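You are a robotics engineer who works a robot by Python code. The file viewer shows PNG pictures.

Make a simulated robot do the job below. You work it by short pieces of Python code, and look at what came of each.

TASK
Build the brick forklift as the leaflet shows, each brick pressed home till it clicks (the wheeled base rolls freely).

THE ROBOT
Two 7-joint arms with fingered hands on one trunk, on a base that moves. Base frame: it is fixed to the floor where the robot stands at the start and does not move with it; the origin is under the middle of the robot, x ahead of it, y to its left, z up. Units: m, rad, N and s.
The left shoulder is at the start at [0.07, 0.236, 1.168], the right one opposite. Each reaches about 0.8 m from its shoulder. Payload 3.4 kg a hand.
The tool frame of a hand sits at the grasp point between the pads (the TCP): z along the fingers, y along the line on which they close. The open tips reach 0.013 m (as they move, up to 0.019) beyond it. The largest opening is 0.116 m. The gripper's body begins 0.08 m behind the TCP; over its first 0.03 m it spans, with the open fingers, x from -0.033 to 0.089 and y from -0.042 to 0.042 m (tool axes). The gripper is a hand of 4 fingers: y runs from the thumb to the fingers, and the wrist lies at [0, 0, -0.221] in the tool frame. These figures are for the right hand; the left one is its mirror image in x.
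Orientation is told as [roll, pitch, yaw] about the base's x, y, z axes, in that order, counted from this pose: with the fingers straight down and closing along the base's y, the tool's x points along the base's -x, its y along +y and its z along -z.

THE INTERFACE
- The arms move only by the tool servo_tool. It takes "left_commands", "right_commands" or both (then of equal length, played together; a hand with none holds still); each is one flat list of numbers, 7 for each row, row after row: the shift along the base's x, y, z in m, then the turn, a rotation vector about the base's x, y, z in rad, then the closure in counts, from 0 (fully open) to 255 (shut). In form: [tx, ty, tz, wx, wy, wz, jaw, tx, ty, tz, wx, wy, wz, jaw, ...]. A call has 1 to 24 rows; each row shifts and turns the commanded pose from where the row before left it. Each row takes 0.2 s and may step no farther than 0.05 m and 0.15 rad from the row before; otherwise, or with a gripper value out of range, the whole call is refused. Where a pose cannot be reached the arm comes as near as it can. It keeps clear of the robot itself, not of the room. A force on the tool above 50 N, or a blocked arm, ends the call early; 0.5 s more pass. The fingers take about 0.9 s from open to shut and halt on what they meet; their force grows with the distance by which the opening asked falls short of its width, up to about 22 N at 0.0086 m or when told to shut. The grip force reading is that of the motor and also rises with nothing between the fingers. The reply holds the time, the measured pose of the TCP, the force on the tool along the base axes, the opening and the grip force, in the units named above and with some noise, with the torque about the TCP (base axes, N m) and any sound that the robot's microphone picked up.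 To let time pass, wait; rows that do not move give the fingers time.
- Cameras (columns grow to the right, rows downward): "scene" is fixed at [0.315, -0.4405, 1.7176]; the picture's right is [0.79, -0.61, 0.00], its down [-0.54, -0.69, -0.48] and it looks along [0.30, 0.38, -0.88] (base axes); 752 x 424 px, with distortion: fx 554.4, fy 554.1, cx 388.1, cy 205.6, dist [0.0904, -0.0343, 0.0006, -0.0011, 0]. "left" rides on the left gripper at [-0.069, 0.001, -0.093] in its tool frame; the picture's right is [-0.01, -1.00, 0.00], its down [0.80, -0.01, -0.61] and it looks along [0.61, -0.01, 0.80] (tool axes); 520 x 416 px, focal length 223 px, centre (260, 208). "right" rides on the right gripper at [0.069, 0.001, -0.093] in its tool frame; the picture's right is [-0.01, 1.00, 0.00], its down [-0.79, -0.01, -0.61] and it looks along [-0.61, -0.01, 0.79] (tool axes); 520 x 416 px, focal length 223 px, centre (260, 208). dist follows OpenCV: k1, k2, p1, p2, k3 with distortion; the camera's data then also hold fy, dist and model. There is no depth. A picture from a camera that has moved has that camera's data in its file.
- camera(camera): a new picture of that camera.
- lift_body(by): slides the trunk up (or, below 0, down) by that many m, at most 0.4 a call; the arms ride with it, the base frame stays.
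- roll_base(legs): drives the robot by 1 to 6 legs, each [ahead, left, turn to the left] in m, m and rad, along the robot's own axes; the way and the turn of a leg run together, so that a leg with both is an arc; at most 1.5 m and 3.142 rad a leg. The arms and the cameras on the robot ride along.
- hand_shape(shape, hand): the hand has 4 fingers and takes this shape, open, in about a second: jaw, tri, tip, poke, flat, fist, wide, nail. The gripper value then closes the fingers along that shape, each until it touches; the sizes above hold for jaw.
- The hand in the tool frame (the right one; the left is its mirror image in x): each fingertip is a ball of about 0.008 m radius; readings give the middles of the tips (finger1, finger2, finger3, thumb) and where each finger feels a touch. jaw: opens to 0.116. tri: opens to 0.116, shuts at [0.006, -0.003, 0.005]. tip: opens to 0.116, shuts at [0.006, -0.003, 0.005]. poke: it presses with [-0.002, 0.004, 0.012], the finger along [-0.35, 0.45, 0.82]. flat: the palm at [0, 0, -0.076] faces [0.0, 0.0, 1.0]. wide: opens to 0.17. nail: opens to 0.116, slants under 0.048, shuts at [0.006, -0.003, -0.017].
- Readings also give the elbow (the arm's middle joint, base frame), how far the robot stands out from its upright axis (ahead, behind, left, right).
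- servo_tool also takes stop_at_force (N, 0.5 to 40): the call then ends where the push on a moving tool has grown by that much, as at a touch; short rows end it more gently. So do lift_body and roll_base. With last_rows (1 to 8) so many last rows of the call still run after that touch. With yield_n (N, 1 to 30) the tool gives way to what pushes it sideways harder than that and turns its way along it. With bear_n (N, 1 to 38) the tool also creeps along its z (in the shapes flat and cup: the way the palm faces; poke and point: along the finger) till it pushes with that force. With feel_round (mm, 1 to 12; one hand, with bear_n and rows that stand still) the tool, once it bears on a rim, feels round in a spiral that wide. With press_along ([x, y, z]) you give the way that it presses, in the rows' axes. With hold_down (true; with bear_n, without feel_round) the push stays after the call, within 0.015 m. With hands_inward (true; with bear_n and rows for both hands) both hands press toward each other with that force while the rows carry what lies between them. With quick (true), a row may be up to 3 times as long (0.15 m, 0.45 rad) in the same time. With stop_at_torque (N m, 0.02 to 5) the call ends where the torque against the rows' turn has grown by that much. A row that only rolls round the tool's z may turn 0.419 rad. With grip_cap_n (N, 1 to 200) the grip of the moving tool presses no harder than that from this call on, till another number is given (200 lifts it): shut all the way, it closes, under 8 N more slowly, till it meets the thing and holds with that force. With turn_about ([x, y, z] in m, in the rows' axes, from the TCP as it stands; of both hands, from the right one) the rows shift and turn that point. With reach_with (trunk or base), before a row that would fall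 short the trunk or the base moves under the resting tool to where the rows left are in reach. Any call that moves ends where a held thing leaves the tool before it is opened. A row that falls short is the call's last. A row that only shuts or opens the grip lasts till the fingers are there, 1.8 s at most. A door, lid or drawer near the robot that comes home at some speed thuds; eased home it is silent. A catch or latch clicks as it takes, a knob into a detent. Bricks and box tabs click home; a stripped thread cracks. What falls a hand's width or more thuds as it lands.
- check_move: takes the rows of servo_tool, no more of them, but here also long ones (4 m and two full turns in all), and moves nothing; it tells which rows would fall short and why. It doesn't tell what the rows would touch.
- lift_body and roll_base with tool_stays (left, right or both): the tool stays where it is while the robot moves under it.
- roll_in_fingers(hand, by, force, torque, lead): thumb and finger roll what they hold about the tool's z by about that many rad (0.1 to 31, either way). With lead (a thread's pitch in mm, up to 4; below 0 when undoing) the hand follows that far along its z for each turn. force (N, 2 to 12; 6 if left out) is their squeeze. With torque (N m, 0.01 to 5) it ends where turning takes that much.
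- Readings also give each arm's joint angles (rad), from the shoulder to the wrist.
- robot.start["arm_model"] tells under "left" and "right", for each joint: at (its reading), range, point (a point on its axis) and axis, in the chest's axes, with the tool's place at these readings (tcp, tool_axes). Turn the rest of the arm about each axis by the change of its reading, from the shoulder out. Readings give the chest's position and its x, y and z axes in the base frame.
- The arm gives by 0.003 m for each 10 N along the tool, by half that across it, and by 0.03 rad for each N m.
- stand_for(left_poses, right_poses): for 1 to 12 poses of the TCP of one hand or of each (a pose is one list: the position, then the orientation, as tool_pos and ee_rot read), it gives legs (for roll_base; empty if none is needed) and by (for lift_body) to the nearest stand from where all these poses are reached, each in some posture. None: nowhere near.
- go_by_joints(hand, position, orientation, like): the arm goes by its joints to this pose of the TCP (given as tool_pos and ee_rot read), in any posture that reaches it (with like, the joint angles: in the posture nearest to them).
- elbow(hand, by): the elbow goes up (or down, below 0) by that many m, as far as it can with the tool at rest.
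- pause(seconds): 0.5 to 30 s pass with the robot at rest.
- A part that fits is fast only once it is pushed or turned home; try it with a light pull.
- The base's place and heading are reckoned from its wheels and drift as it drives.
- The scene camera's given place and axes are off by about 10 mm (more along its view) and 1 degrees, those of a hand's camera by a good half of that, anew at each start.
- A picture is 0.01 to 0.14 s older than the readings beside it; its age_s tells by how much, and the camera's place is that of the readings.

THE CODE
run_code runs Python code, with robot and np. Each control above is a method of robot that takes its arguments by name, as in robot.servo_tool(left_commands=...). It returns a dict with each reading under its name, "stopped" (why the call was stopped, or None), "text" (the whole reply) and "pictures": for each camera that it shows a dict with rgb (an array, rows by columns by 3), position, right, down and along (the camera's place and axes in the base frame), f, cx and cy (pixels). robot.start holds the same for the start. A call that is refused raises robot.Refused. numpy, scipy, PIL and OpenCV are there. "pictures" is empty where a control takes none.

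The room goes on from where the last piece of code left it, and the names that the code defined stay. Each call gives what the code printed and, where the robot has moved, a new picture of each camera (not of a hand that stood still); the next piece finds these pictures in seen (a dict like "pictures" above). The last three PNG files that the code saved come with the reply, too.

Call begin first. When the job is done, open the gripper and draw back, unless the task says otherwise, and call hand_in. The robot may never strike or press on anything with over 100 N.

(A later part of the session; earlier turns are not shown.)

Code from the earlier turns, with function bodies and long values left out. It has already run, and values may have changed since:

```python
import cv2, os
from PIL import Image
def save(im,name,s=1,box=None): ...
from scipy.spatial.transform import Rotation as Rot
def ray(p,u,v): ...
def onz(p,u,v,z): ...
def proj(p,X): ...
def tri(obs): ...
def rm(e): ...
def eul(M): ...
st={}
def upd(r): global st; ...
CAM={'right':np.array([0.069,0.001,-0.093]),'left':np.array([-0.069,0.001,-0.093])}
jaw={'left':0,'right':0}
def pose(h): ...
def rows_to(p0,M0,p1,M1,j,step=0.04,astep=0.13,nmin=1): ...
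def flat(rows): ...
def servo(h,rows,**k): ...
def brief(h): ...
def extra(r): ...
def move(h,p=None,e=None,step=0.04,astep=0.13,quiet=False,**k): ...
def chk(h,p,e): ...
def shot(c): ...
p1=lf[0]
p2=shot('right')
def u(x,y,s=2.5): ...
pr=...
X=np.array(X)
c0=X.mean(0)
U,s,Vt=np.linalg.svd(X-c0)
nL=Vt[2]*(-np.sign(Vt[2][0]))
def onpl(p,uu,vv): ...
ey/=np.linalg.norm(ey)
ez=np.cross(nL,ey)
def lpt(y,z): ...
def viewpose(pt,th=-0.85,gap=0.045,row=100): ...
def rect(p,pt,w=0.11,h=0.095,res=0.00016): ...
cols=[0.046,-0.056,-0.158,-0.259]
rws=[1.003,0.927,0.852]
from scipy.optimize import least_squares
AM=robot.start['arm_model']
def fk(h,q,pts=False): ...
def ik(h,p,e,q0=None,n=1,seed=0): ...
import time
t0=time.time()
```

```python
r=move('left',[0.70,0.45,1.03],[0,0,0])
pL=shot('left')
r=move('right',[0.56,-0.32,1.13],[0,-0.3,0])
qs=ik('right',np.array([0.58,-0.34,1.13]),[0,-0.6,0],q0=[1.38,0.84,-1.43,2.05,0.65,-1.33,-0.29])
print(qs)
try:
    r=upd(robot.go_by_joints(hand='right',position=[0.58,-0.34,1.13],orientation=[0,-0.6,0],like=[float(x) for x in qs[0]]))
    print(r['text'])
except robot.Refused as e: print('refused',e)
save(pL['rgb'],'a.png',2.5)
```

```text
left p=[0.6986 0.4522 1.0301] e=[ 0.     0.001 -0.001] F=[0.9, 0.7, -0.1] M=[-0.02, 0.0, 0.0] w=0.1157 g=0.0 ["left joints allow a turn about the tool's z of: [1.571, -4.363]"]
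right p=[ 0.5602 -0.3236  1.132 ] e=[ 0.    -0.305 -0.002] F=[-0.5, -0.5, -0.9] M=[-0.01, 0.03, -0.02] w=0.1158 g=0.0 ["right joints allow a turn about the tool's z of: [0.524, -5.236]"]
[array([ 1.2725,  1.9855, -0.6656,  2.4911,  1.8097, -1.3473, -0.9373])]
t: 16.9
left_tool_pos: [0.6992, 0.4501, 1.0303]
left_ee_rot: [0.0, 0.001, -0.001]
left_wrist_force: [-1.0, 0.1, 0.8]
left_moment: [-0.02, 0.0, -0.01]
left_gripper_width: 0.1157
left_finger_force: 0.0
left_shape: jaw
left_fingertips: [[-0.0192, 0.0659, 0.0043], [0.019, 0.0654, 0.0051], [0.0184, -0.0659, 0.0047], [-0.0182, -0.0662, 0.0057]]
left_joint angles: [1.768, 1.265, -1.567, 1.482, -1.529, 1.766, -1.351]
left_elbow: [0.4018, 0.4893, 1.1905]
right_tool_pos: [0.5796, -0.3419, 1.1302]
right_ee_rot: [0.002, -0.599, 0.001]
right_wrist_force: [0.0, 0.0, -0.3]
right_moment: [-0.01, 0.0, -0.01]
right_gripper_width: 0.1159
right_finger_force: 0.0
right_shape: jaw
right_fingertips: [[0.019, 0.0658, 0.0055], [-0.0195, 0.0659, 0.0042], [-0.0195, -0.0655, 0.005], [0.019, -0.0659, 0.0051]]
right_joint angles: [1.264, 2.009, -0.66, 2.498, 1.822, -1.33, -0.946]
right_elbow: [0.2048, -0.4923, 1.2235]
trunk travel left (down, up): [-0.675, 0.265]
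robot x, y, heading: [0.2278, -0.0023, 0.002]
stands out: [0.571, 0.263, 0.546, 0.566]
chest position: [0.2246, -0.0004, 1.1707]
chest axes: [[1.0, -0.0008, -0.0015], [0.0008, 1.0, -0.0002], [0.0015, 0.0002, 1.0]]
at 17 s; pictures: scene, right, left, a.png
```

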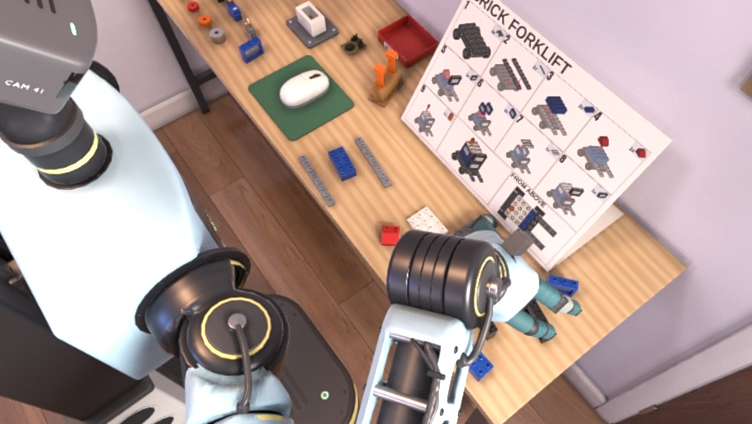

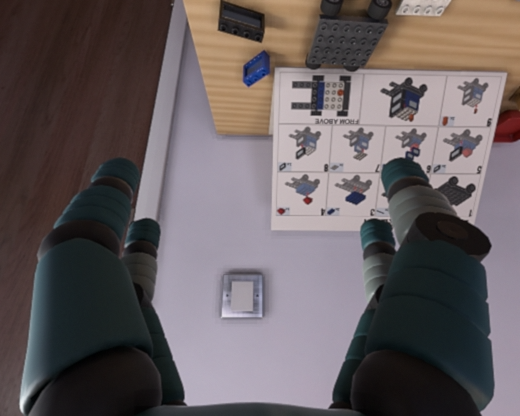

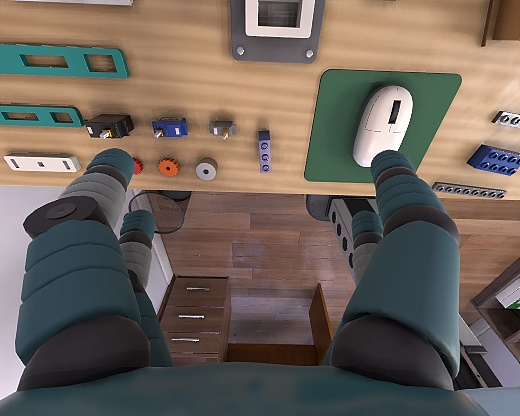

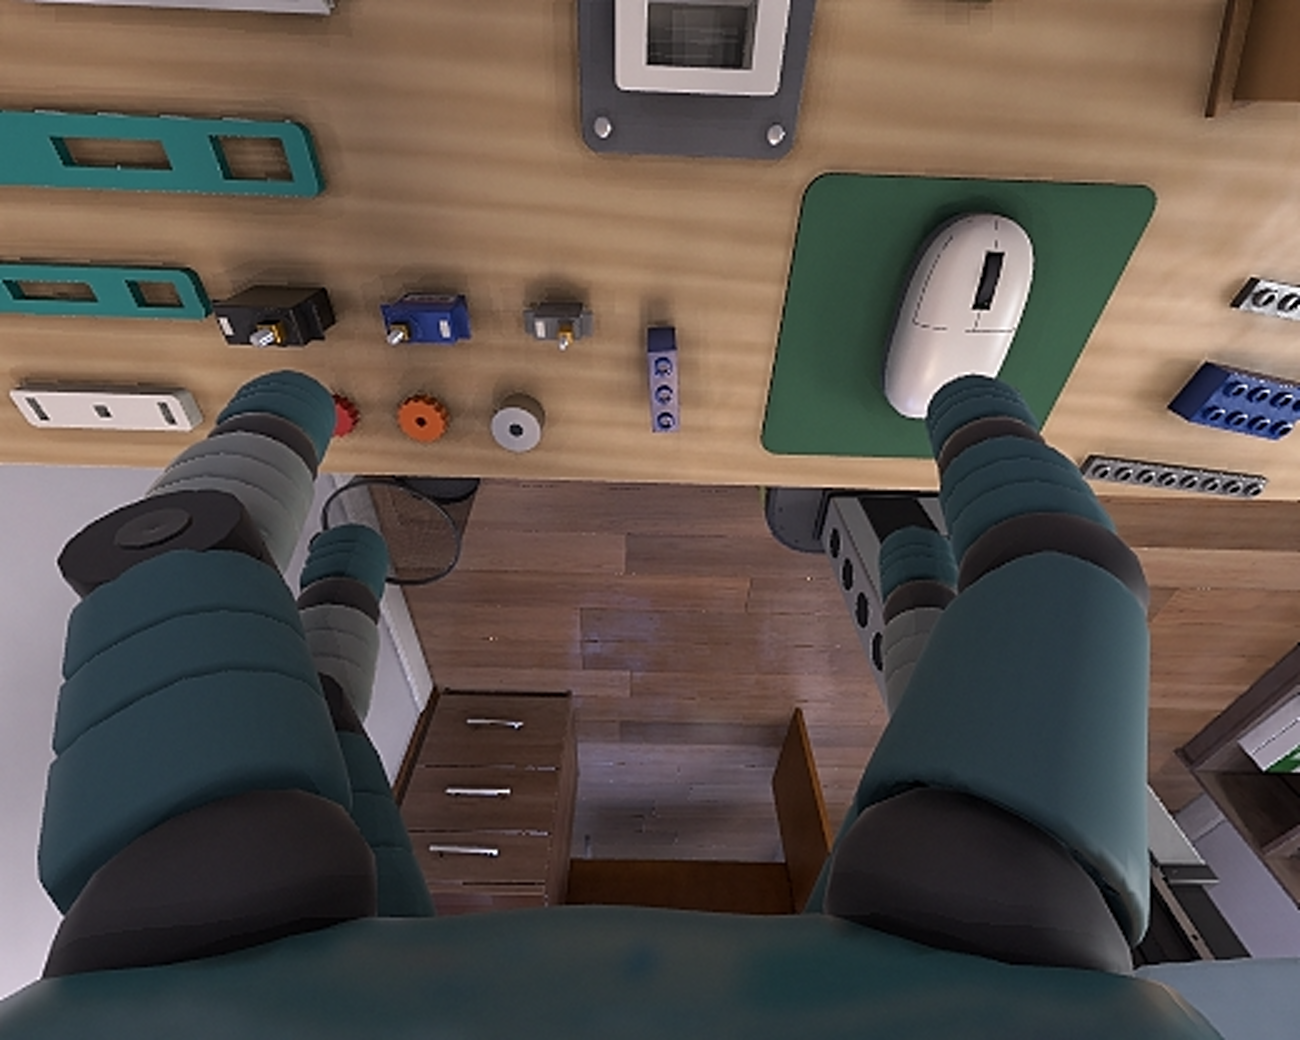

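```python
def ok(h,p,e):
    p0,M0=pose(h)
    rows=rows_to(p0,M0,np.array(p,float),rm(e),jaw[h],0.05,0.2)
    r=robot.check_move(**{h+'_commands':flat(rows[:24])})
    if 'every row is in reach' not in r['text']: print(r['text']); return False
    return True
def smove(h,p,e,**k):
    if not ok(h,p,e): raise RuntimeError('not reachable')
    return move(h,p,e,**k)
pan={}
q=viewpose(lpt(cols[3],rws[0]))
smove('right',q+nL*0.06,[0,-0.85,0])
for ci in [3,2,1,0]:
    pt=lpt(cols[ci],rws[0]);q=viewpose(pt)
    smove('right',q,[0,-0.85,0],step=0.025)
    ps=[shot('right') for _ in range(3)]
    pan[(0,ci)]=np.mean([rect(p,pt).astype(float) for p in ps],0)
def norm(im):
    im=im/np.percentile(im.reshape(-1,3),80,axis=0);return (np.clip(im,0,1)**0.8*255).astype('u1')
Image.fromarray(np.vstack([np.hstack([norm(pan[(0,0)]),norm(pan[(0,1)])]),np.hstack([norm(pan[(0,2)]),norm(pan[(0,3)])])])).save('a.png')
```

```text
right p=[ 0.8144 -0.257   1.098 ] e=[-0.006 -0.843 -0.004] F=[-0.3, 0.2, 0.0] M=[-0.01, -0.03, -0.02] w=0.1159 g=0.0 ["right joints allow a turn about the tool's z of: [4.887, -2.269]"]
right p=[ 0.8721 -0.2604  1.0687] e=[-0.003 -0.852  0.005] F=[0.1, -1.1, 0.1] M=[-0.01, 0.0, 0.01] w=0.1159 g=0.1 ["right joints allow a turn about the tool's z of: [4.887, -2.269]"]
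right p=[ 0.8713 -0.1578  1.0675] e=[ 0.011 -0.855 -0.007] F=[0.0, -0.5, -1.1] M=[0.0, 0.03, 0.01] w=0.1159 g=0.0 ["right joints allow a turn about the tool's z of: [4.189, -2.618]"]
right p=[ 0.8732 -0.0586  1.0671] e=[-0.003 -0.844  0.002] F=[0.3, -0.1, 1.0] M=[0.01, 0.03, -0.01] w=0.1159 g=0.0 ["right joints allow a turn about the tool's z of: [3.491, -2.793]"]
right p=[0.8732 0.0437 1.0671] e=[-0.002 -0.855  0.001] F=[0.0, -0.7, 0.9] M=[0.04, -0.01, 0.01] w=0.1159 g=0.0 ["right joints allow a turn about the tool's z of: [2.793, -2.793]"]
at 25 s; pictures: scene, right, a.png
```

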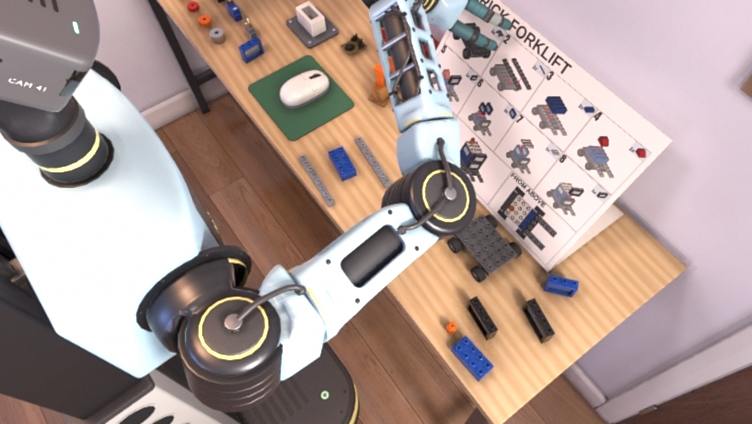

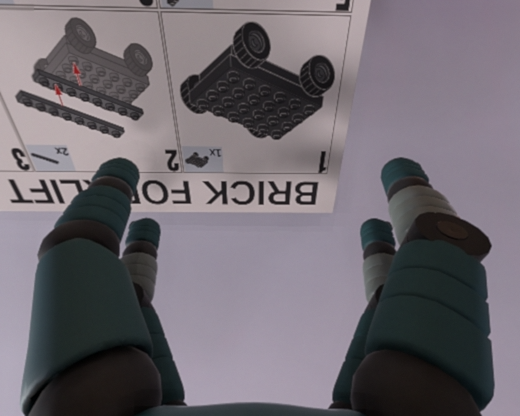

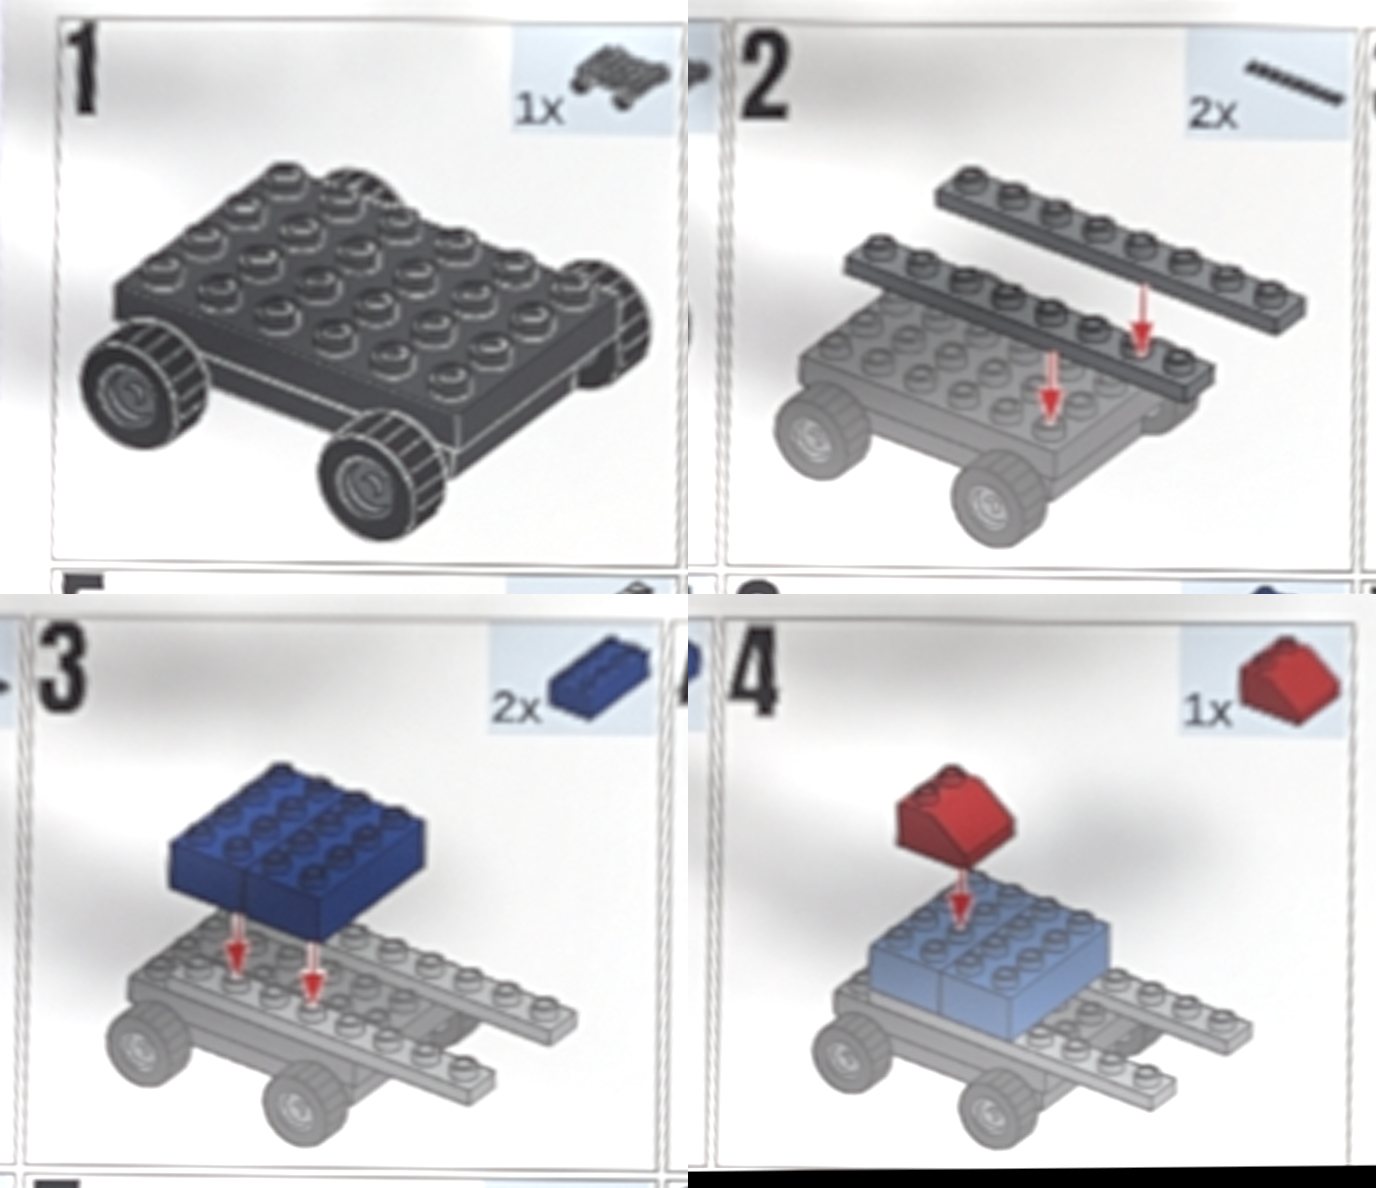

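```python
for ri,cis in [(1,[0,1,2,3])]:
  for ci in cis:
    pt=lpt(cols[ci],rws[ri]);q=viewpose(lpt(min(cols[ci],0.025),rws[ri]))
    smove('right',q,[0,-0.85,0],step=0.025,quiet=True)
    ps=[shot('right') for _ in range(3)]
    pan[(ri,ci)]=np.mean([rect(p,pt).astype(float) for p in ps],0)
Image.fromarray(np.vstack([np.hstack([norm(pan[(1,0)]),norm(pan[(1,1)])]),np.hstack([norm(pan[(1,2)]),norm(pan[(1,3)])])])).save('a.png')
for k,y in enumerate([-0.232,-0.08,0.046]):
    pt=lpt(y,rws[2]);q=viewpose(lpt(min(y,0.01),rws[2]))
    smove('right',q,[0,-0.85,0],step=0.025,quiet=True)
    ps=[shot('right') for _ in range(3)]
    pan[(2,k)]=np.mean([rect(p,pt).astype(float) for p in ps],0)
Image.fromarray(np.vstack([np.hstack([norm(pan[(2,2)]),norm(pan[(2,1)])]),np.hstack([norm(pan[(2,0)]),norm(pan[(2,0)])*0])])).save('b.png')
```

```text
right p=[0.8316 0.0279 0.9939] e=[ 0.004 -0.849 -0.001] F=[-0.5, 0.2, -0.5] M=[-0.04, 0.01, 0.04] w=0.1159 g=0.0 ["right joints allow a turn about the tool's z of: [2.618, -3.316]"]
right p=[ 0.8303 -0.0583  0.9923] e=[ 0.004 -0.848 -0.001] F=[-1.6, 0.6, -0.8] M=[0.0, -0.03, -0.02] w=0.1159 g=0.0 ["right joints allow a turn about the tool's z of: [3.142, -3.316]"]
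right p=[ 0.8262 -0.1604  0.9902] e=[-0.006 -0.858  0.005] F=[0.0, -0.2, 0.2] M=[0.01, 0.02, 0.0] w=0.1159 g=0.1 ["right joints allow a turn about the tool's z of: [4.014, -3.316]"]
right p=[ 0.8274 -0.2594  0.993 ] e=[-0.001 -0.847 -0.002] F=[-0.9, 0.6, 0.5] M=[-0.02, 0.03, 0.02] w=0.1159 g=0.0 ["right joints allow a turn about the tool's z of: [4.712, -2.443]"]
right p=[ 0.7811 -0.2336  0.919 ] e=[ 0.002 -0.851  0.   ] F=[0.1, 0.4, -0.1] M=[-0.04, -0.01, 0.01] w=0.1159 g=0.1 ["right joints allow a turn about the tool's z of: [4.712, -2.793]"]
right p=[ 0.7853 -0.0777  0.9158] e=[-0.002 -0.848  0.   ] F=[-0.1, -0.8, -0.7] M=[-0.04, 0.0, 0.02] w=0.1159 g=0.1 ["right joints allow a turn about the tool's z of: [3.142, -3.665]"]
right p=[0.7878 0.0082 0.9159] e=[-0.002 -0.848  0.   ] F=[0.5, -0.2, 0.0] M=[-0.01, -0.03, 0.01] w=0.1159 g=0.1 ["right joints allow a turn about the tool's z of: [2.443, -3.665]"]
at 37 s; pictures: scene, right, a.png, b.png
```

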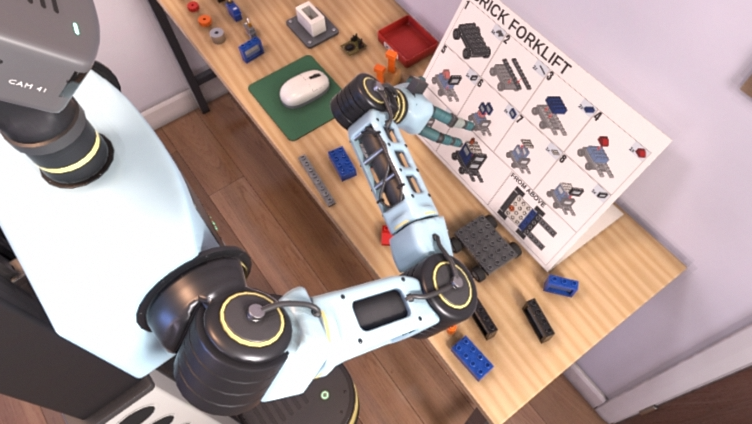

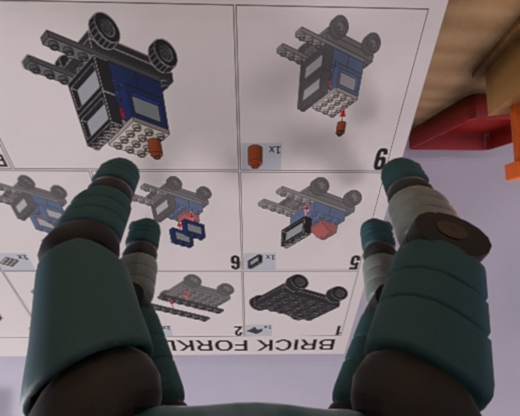

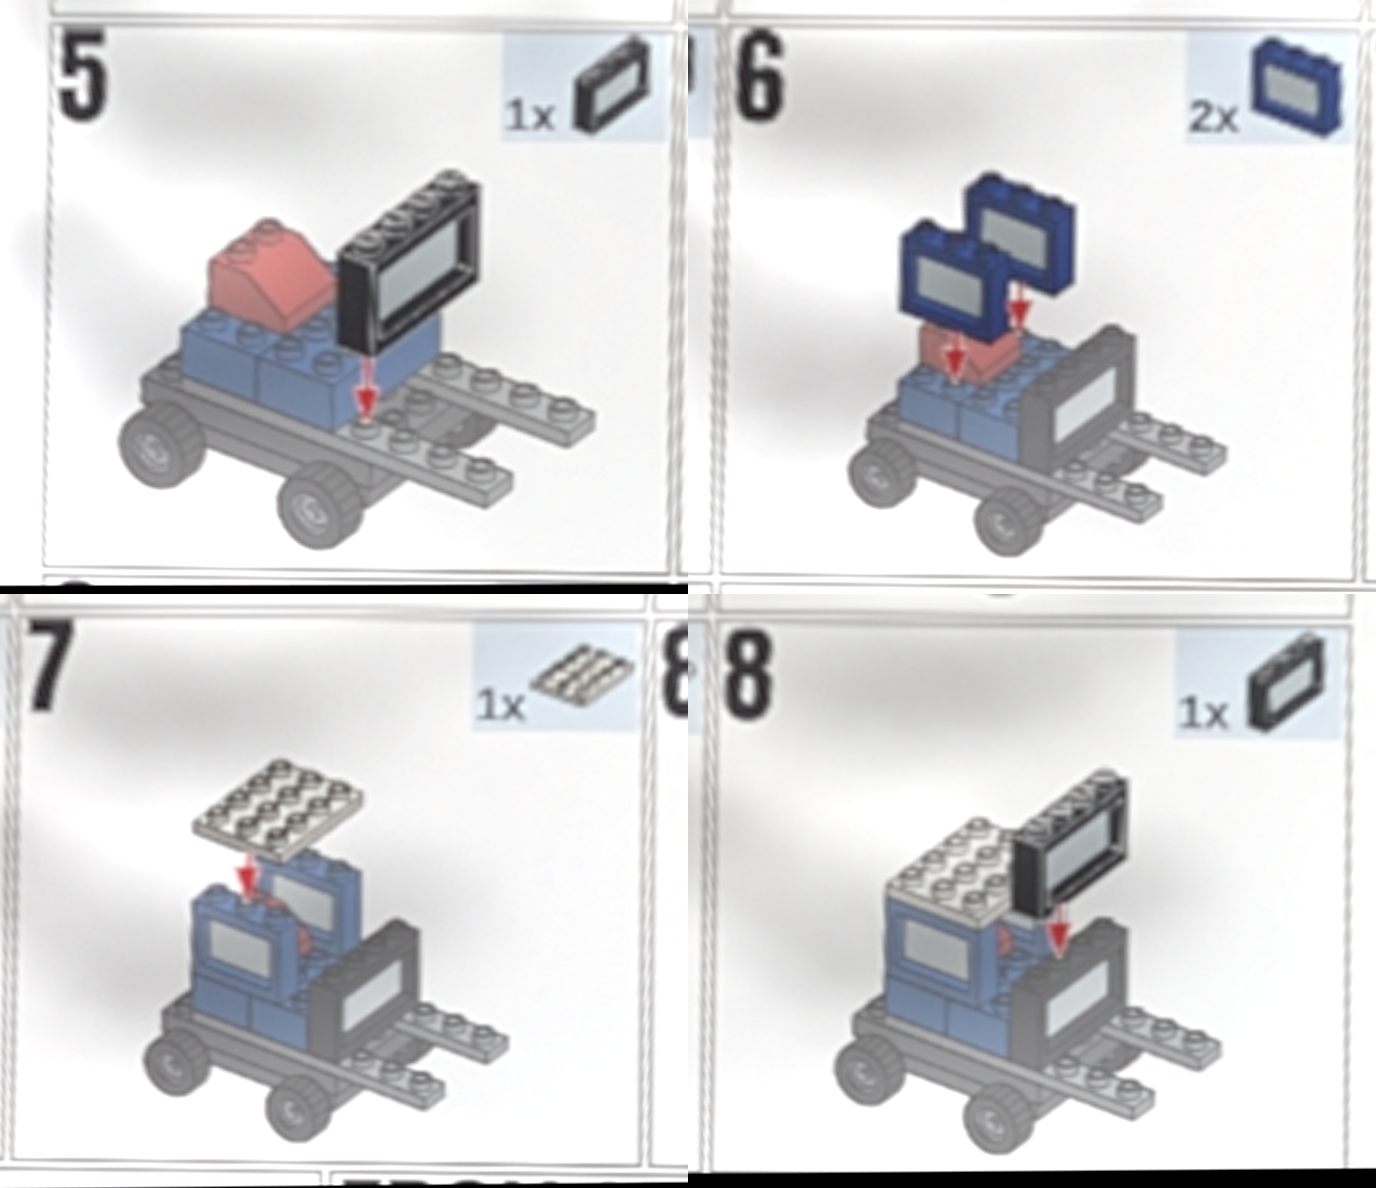

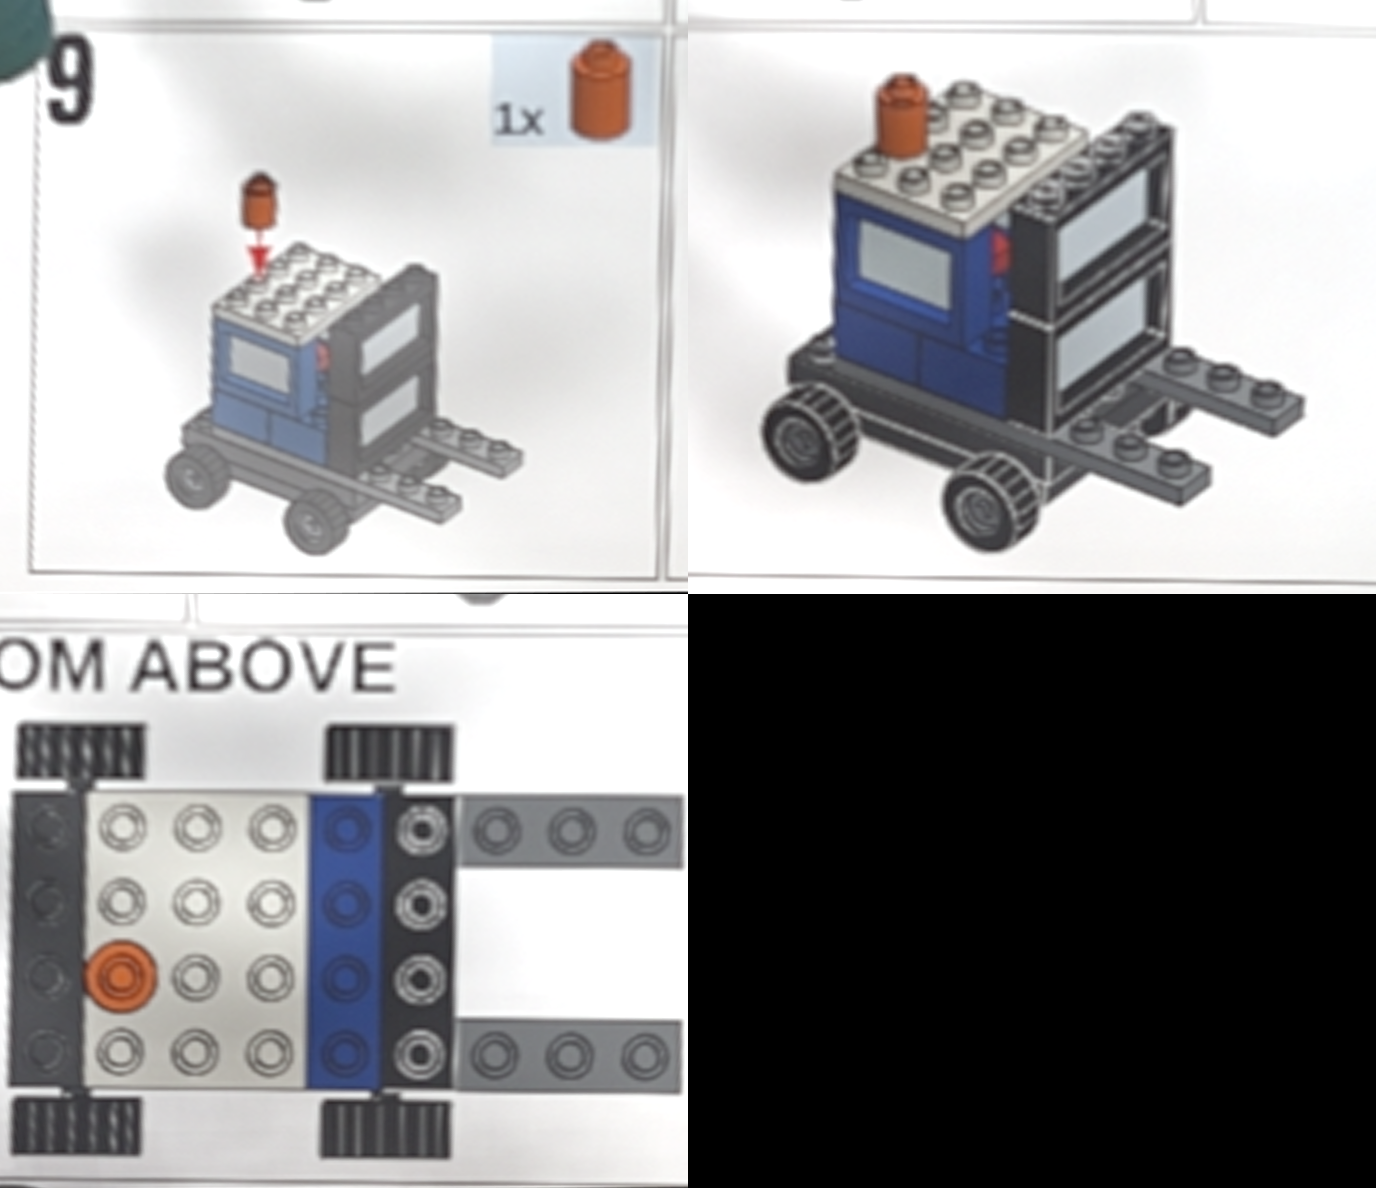

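```python
smove('right',[0.70,-0.05,0.97],[0,-0.5,0],quiet=True)
smove('right',[0.69,-0.21,0.90],[0,0,0])
r=upd(robot.pause(seconds=0.5));print(brief('right'))
p=shot('right');cal=[(p,pose('right'))]
save(p['rgb'],'a.png',4,(100,0,420,260))
print(st['right_joint angles'])
```

```text
right p=[ 0.6998 -0.0519  0.9685] e=[ 0.006 -0.503 -0.002] F=[-0.9, -0.9, 0.5] M=[-0.01, 0.03, 0.0] w=0.1159 g=0.0 ["right joints allow a turn about the tool's z of: [3.491, -2.967]"]
right p=[ 0.688  -0.2107  0.9025] e=[0.002 0.004 0.006] F=[-0.7, -0.1, 0.2] M=[-0.02, 0.0, -0.03] w=0.1159 g=0.1 ["right joints allow a turn about the tool's z of: [3.84, -2.269]"]
right p=[ 0.6885 -0.2112  0.902 ] e=[0.    0.003 0.004] F=[1.3, 0.1, 0.1] M=[0.0, 0.02, -0.01] w=0.1159 g=0.1
[0.935, 0.794, -0.923, 1.836, 1.189, -1.826, -0.728]
at 41 s; pictures: scene, right, a.png
```

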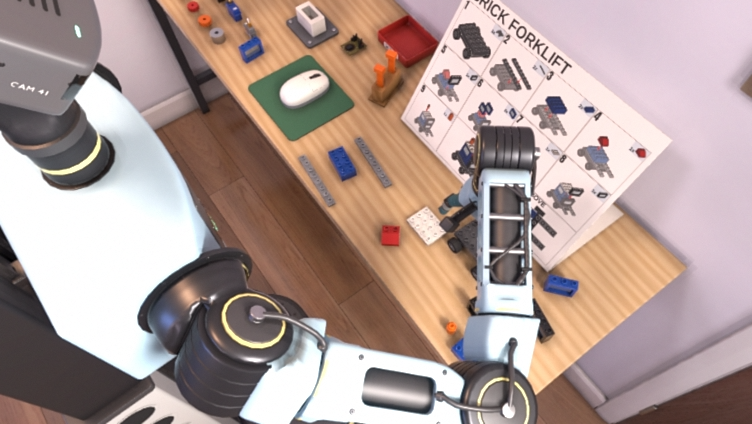

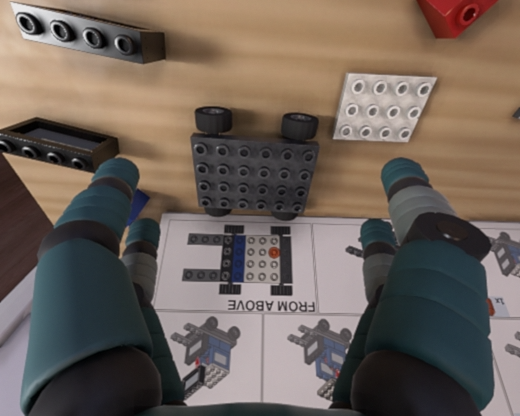

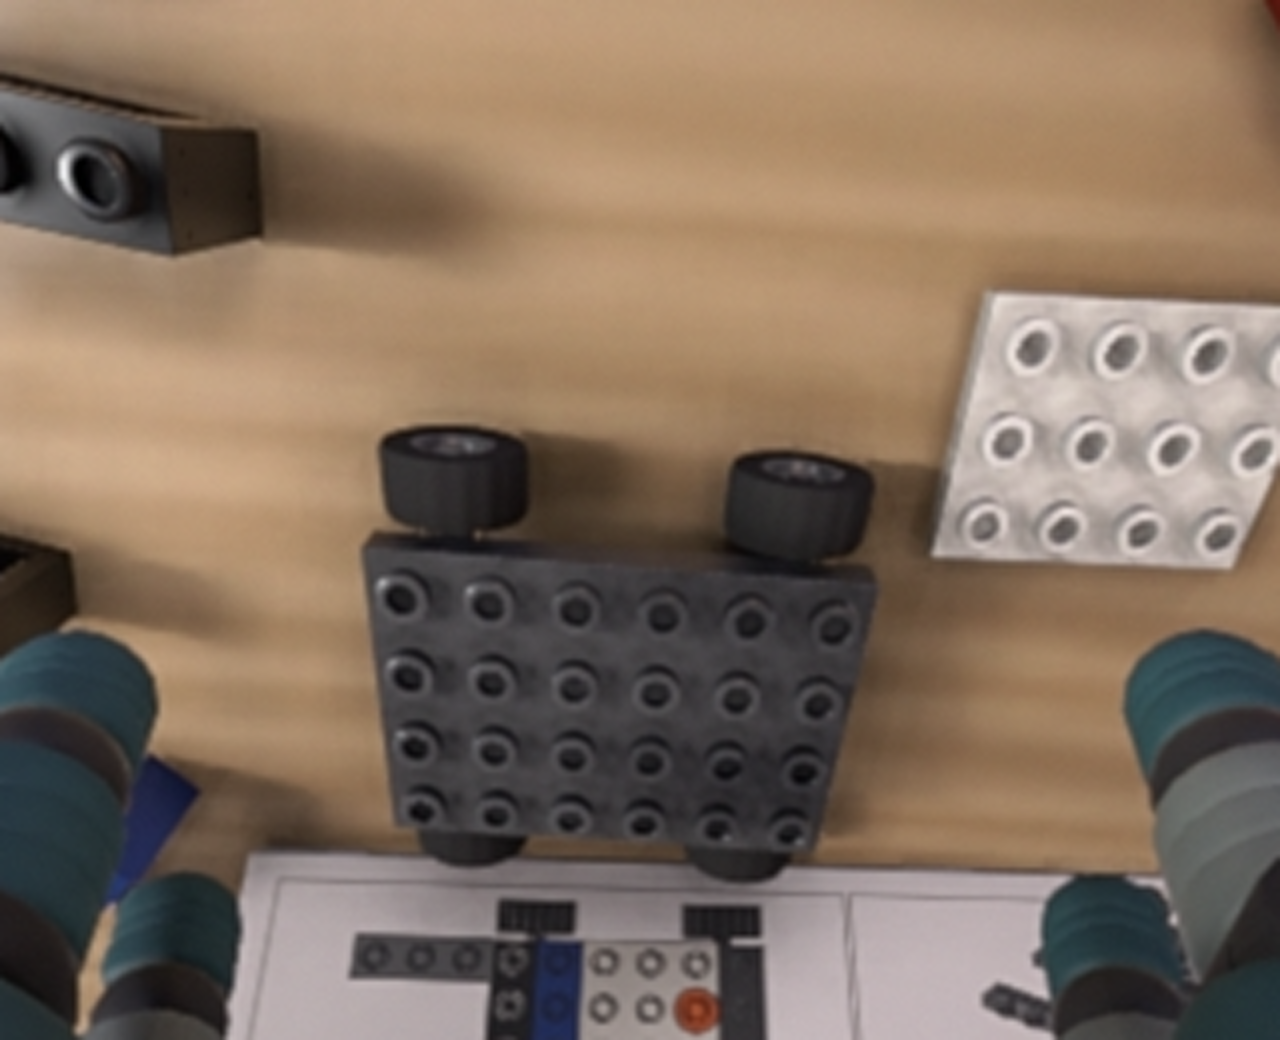

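```python
NOM={}
def camM(p): return np.stack([p['right'],p['down'],p['along']],1)
def snap(h,n=3):
    ims=[];ps=[];Ms=[];tp=[];tM=[]
    for i in range(n):
        p=shot(h);ims.append(p['rgb'].astype('f4'));ps.append(p['position']);Ms.append(camM(p));a,b=pose(h);tp.append(a);tM.append(b)
    d=dict(p);d['rgb']=np.mean(ims,0);d['h']=h
    d['tp']=np.mean(tp,0);d['tM']=Rot.from_matrix(np.array(tM)).mean().as_matrix()
    d['p0']=np.mean(ps,0);d['M0']=Rot.from_matrix(np.array(Ms)).mean().as_matrix()
    d['sd']=(np.std(tp,0),np.std(ps,0),np.std([eul(m) for m in tM],0))
    setcam(d);return d
HE={'right':np.zeros(6),'left':np.zeros(6)}
def setcam(d,he=None):
    he=HE[d['h']] if he is None else he
    d['position']=d['p0']+d['M0']@he[:3];M=d['M0']@Rot.from_rotvec(he[3:6]).as_matrix()
    d['right'],d['down'],d['along']=M.T
    return d
def sv(d,name,s=2.5,box=None): save(np.clip(d['rgb'],0,255).astype('u1'),name,s,box)
d=snap('right',8);print(d['sd'],d['tM'].T@(d['p0']-d['tp']),d['tM'].T@d['M0'])
cal=[d]
views=[([0.655,-0.13,0.88],[0,0,0]),([0.655,-0.13,0.88],[0,0,0.8]),([0.655,-0.13,0.88],[0,0,1.57]),([0.655,-0.13,0.89],[0,0,2.2]),([0.655,-0.14,0.93],[0,0,1.0]),([0.655,-0.14,0.92],[0,0,-0.6]),([0.655,-0.13,0.88],[0,0,-1.4]),([0.655,-0.13,0.88],[0,0,-2.2]),([0.65,-0.13,0.89],[0.3,0,-1.0]),([0.68,-0.15,0.89],[0,-0.35,0])]
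for p_,e_ in views:
    if ok('right',p_,e_):
        move('right',p_,e_);robot.pause(seconds=0.5);cal.append(snap('right'))
Image.fromarray(np.vstack([np.hstack([c['rgb'][:280] for c in (cal+cal)[i:i+3]]) for i in range(0,12,3)]).astype('u1')).save('a.png')
```

```text
(array([0., 0., 0.]), array([0., 0., 0.]), array([0., 0., 0.])) [ 0.0686  0.0012 -0.0915] [[-0.0064 -0.7947 -0.6069]
 [ 1.     -0.0055 -0.0034]
 [-0.0007 -0.607   0.7947]]
right p=[ 0.6546 -0.1268  0.8806] e=[-0.003 -0.004  0.   ] F=[0.3, -0.3, 0.5] M=[-0.01, -0.01, 0.01] w=0.1159 g=0.1 ["right joints allow a turn about the tool's z of: [3.491, -2.618]"]
right p=[ 0.6573 -0.1333  0.8797] e=[-0.003  0.005  0.797] F=[-0.2, 0.1, -0.3] M=[0.01, 0.01, -0.04] w=0.1159 g=0.0 ["right joints allow a turn about the tool's z of: [4.363, -1.745]"]
right p=[ 0.6551 -0.1286  0.8794] e=[ 0.002 -0.003  1.573] F=[-0.9, -0.4, 0.7] M=[0.07, 0.01, -0.01] w=0.1159 g=0.1 ["right joints allow a turn about the tool's z of: [5.061, -1.047]"]
right p=[ 0.6544 -0.1282  0.8896] e=[ 0.006 -0.002  2.197] F=[0.0, -0.1, -0.6] M=[0.04, -0.01, 0.02] w=0.1159 g=0.0 ["right joints allow a turn about the tool's z of: [5.76, -0.349]"]
right p=[ 0.655  -0.1415  0.9301] e=[0.    0.003 0.999] F=[0.2, -0.8, -0.1] M=[-0.02, -0.01, -0.02] w=0.1159 g=0.0 ["right joints allow a turn about the tool's z of: [4.538, -1.571]"]
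right p=[ 0.6565 -0.1408  0.9204] e=[-0.009  0.003 -0.601] F=[0.3, -0.1, 0.4] M=[0.01, 0.0, -0.04] w=0.1159 g=0.0 ["right joints allow a turn about the tool's z of: [2.793, -3.142]"]
right p=[ 0.6536 -0.1298  0.8786] e=[ 0.003 -0.006 -1.404] F=[0.6, -0.3, -0.5] M=[0.01, 0.01, -0.01] w=0.1159 g=0.1 ["right joints allow a turn about the tool's z of: [2.094, -4.014]"]
right p=[ 0.6556 -0.1304  0.8809] e=[ 0.003  0.003 -2.193] F=[-0.7, -0.6, 0.2] M=[0.02, 0.0, 0.04] w=0.1159 g=0.2 ["right joints allow a turn about the tool's z of: [1.396, -4.712]"]
right p=[ 0.6496 -0.1307  0.8902] e=[ 0.301 -0.002 -1.002] F=[1.2, 0.6, 0.8] M=[0.0, 0.0, -0.06] w=0.1159 g=0.1 ["right joints allow a turn about the tool's z of: [2.967, -3.665]"]
right p=[ 0.6805 -0.1483  0.8896] e=[ 0.002 -0.348  0.002] F=[-0.2, 0.2, -0.5] M=[0.02, 0.03, -0.02] w=0.1159 g=0.1 ["right joints allow a turn about the tool's z of: [4.363, -2.793]"]
at 67 s; pictures: scene, right, a.png
```

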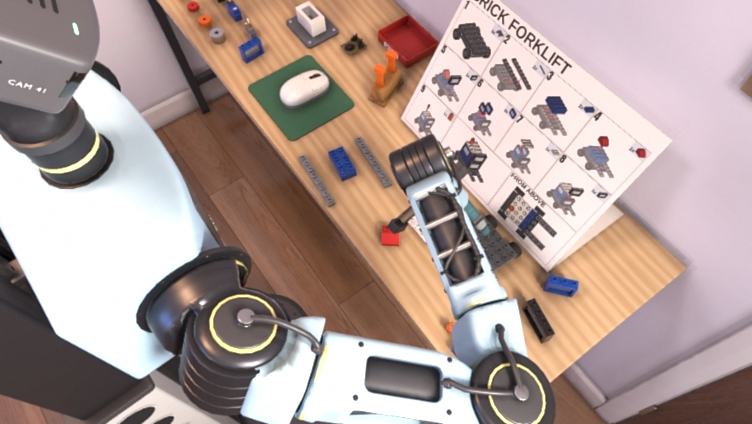

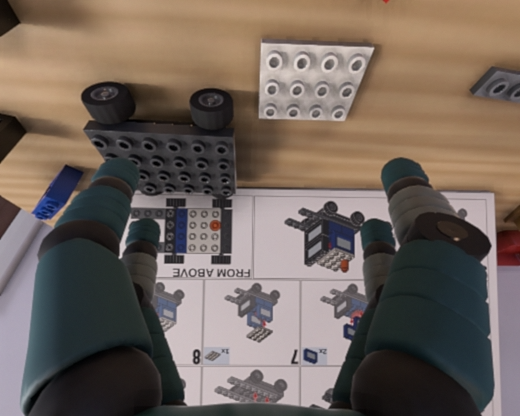

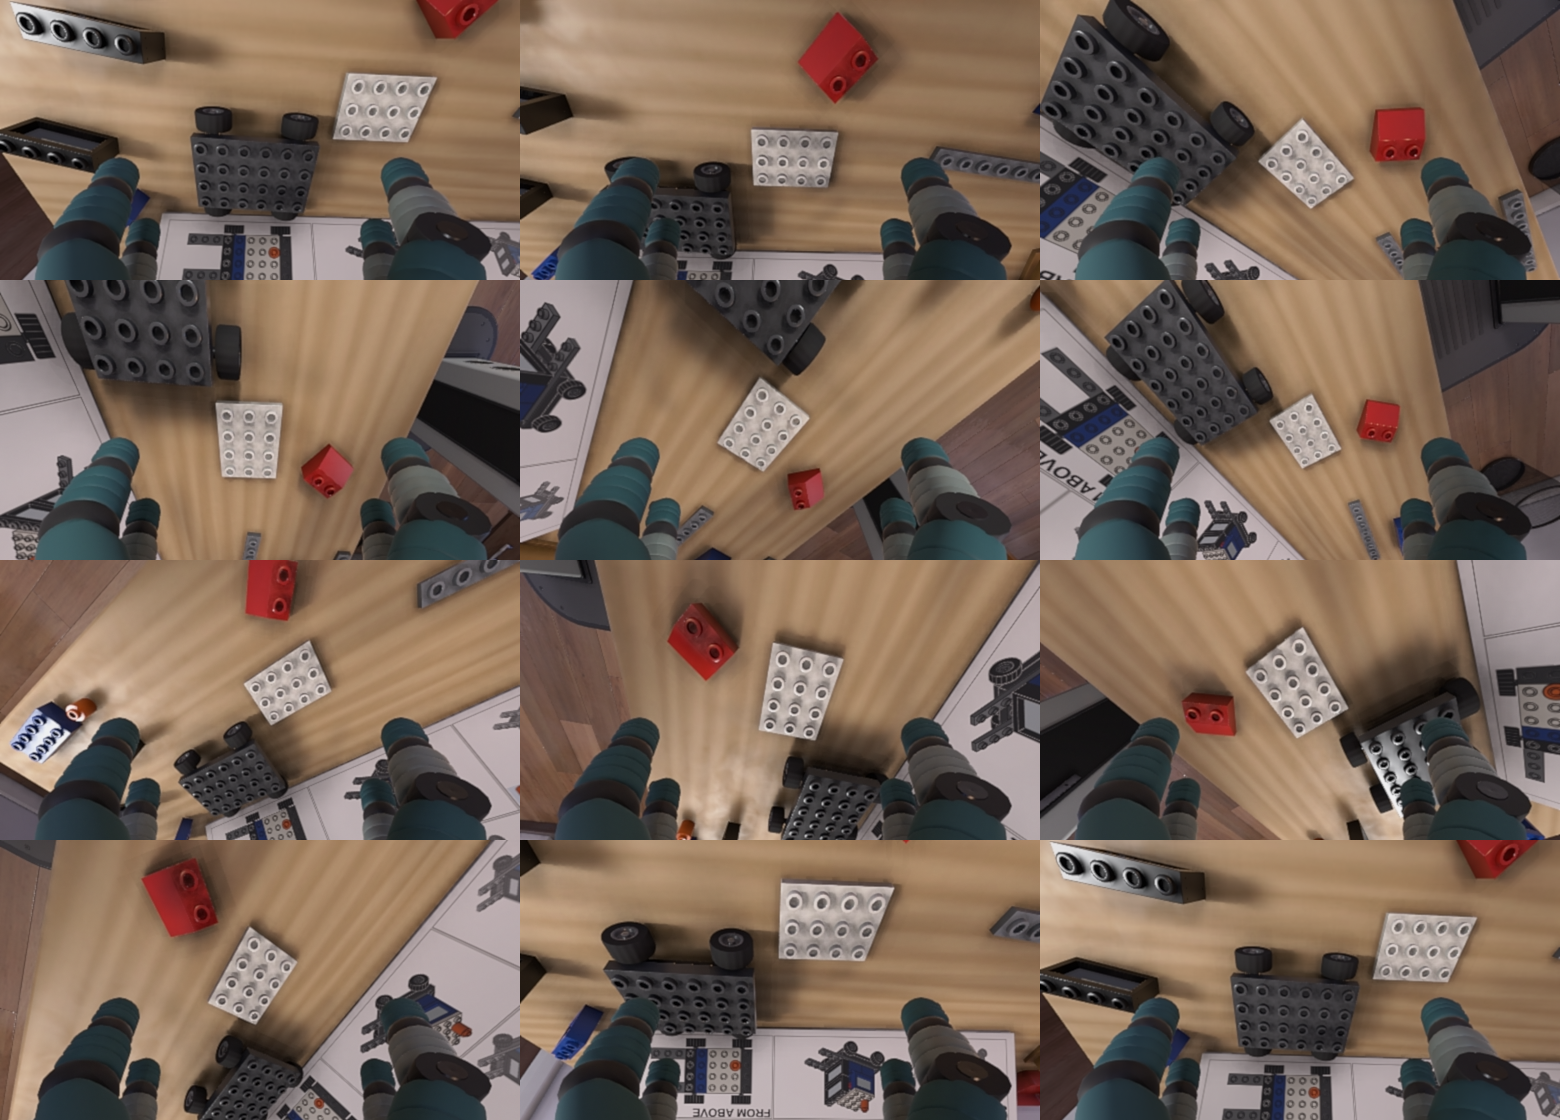

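```python
for d in cal: print(d['tM'].T@(d['p0']-d['tp']),Rot.from_matrix((d['tM'].T@d['M0'])@(cal[0]['tM'].T@cal[0]['M0']).T).as_rotvec())
def pj(d,X):
    Xc=np.asarray(X)-d['position'];zc=Xc@d['along']
    return np.stack([Xc@d['right']/zc*d['f']+d['cx'],Xc@d['down']/zc*d['f']+d['cy']],-1)
def ortho(d,c,yaw=0,w=0.1,h=0.1,res=0.00025,M=None):
    # picture: right = local x, up = local y
    a=np.arange(-w/2,w/2+res/2,res);b=np.arange(h/2,-h/2-res/2,-res);A,B=np.meshgrid(a,b)
    ex=np.array([np.cos(yaw),np.sin(yaw),0]);ey_=np.array([-np.sin(yaw),np.cos(yaw),0])
    if M is not None: ex,ey_=M[:,0],M[:,1]
    Xs=np.array(c)+A[...,None]*ex+B[...,None]*ey_
    uv=pj(d,Xs).astype('f4')
    return cv2.remap(np.ascontiguousarray(d['rgb'],dtype='f4'),uv[...,0],uv[...,1],cv2.INTER_CUBIC),Xs
def grid(ims,n):
    ims=list(ims)
    while len(ims)%n: ims.append(ims[0]*0)
    return np.vstack([np.hstack(ims[i:i+n]) for i in range(0,len(ims),n)])
def put(im,name): Image.fromarray(np.clip(im,0,255).astype('u1')).save(name)
put(grid([ortho(d,[0.657,-0.125,0.805],w=0.09,h=0.09)[0] for d in cal],4),'a.png')
```

```text
[ 0.0686  0.0012 -0.0915] [0. 0. 0.]
[ 0.0679  0.0006 -0.0928] [-0.0001 -0.0002  0.005 ]
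[ 0.067   0.0028 -0.0926] [ 0.0004 -0.0003  0.0036]
[ 0.0684  0.0011 -0.0927] [ 0.0014 -0.0002  0.0008]
[ 0.0683  0.0011 -0.0933] [-0.0007  0.0012  0.0019]
[ 0.0693  0.0003 -0.0926] [-0.0001 -0.0009 -0.001 ]
[ 0.0707  0.0005 -0.0929] [ 0.0003 -0.0017  0.    ]
[ 0.0707 -0.0002 -0.0912] [-0.002   0.0004 -0.    ]
[ 0.0691 -0.0004 -0.0923] [ 0.0018 -0.0031  0.0049]
[ 0.07    0.0015 -0.0918] [0.0006 0.0046 0.0038]
[ 0.0699  0.0016 -0.0936] [0.0002 0.0019 0.0053]
at 67 s; pictures: a.png
```

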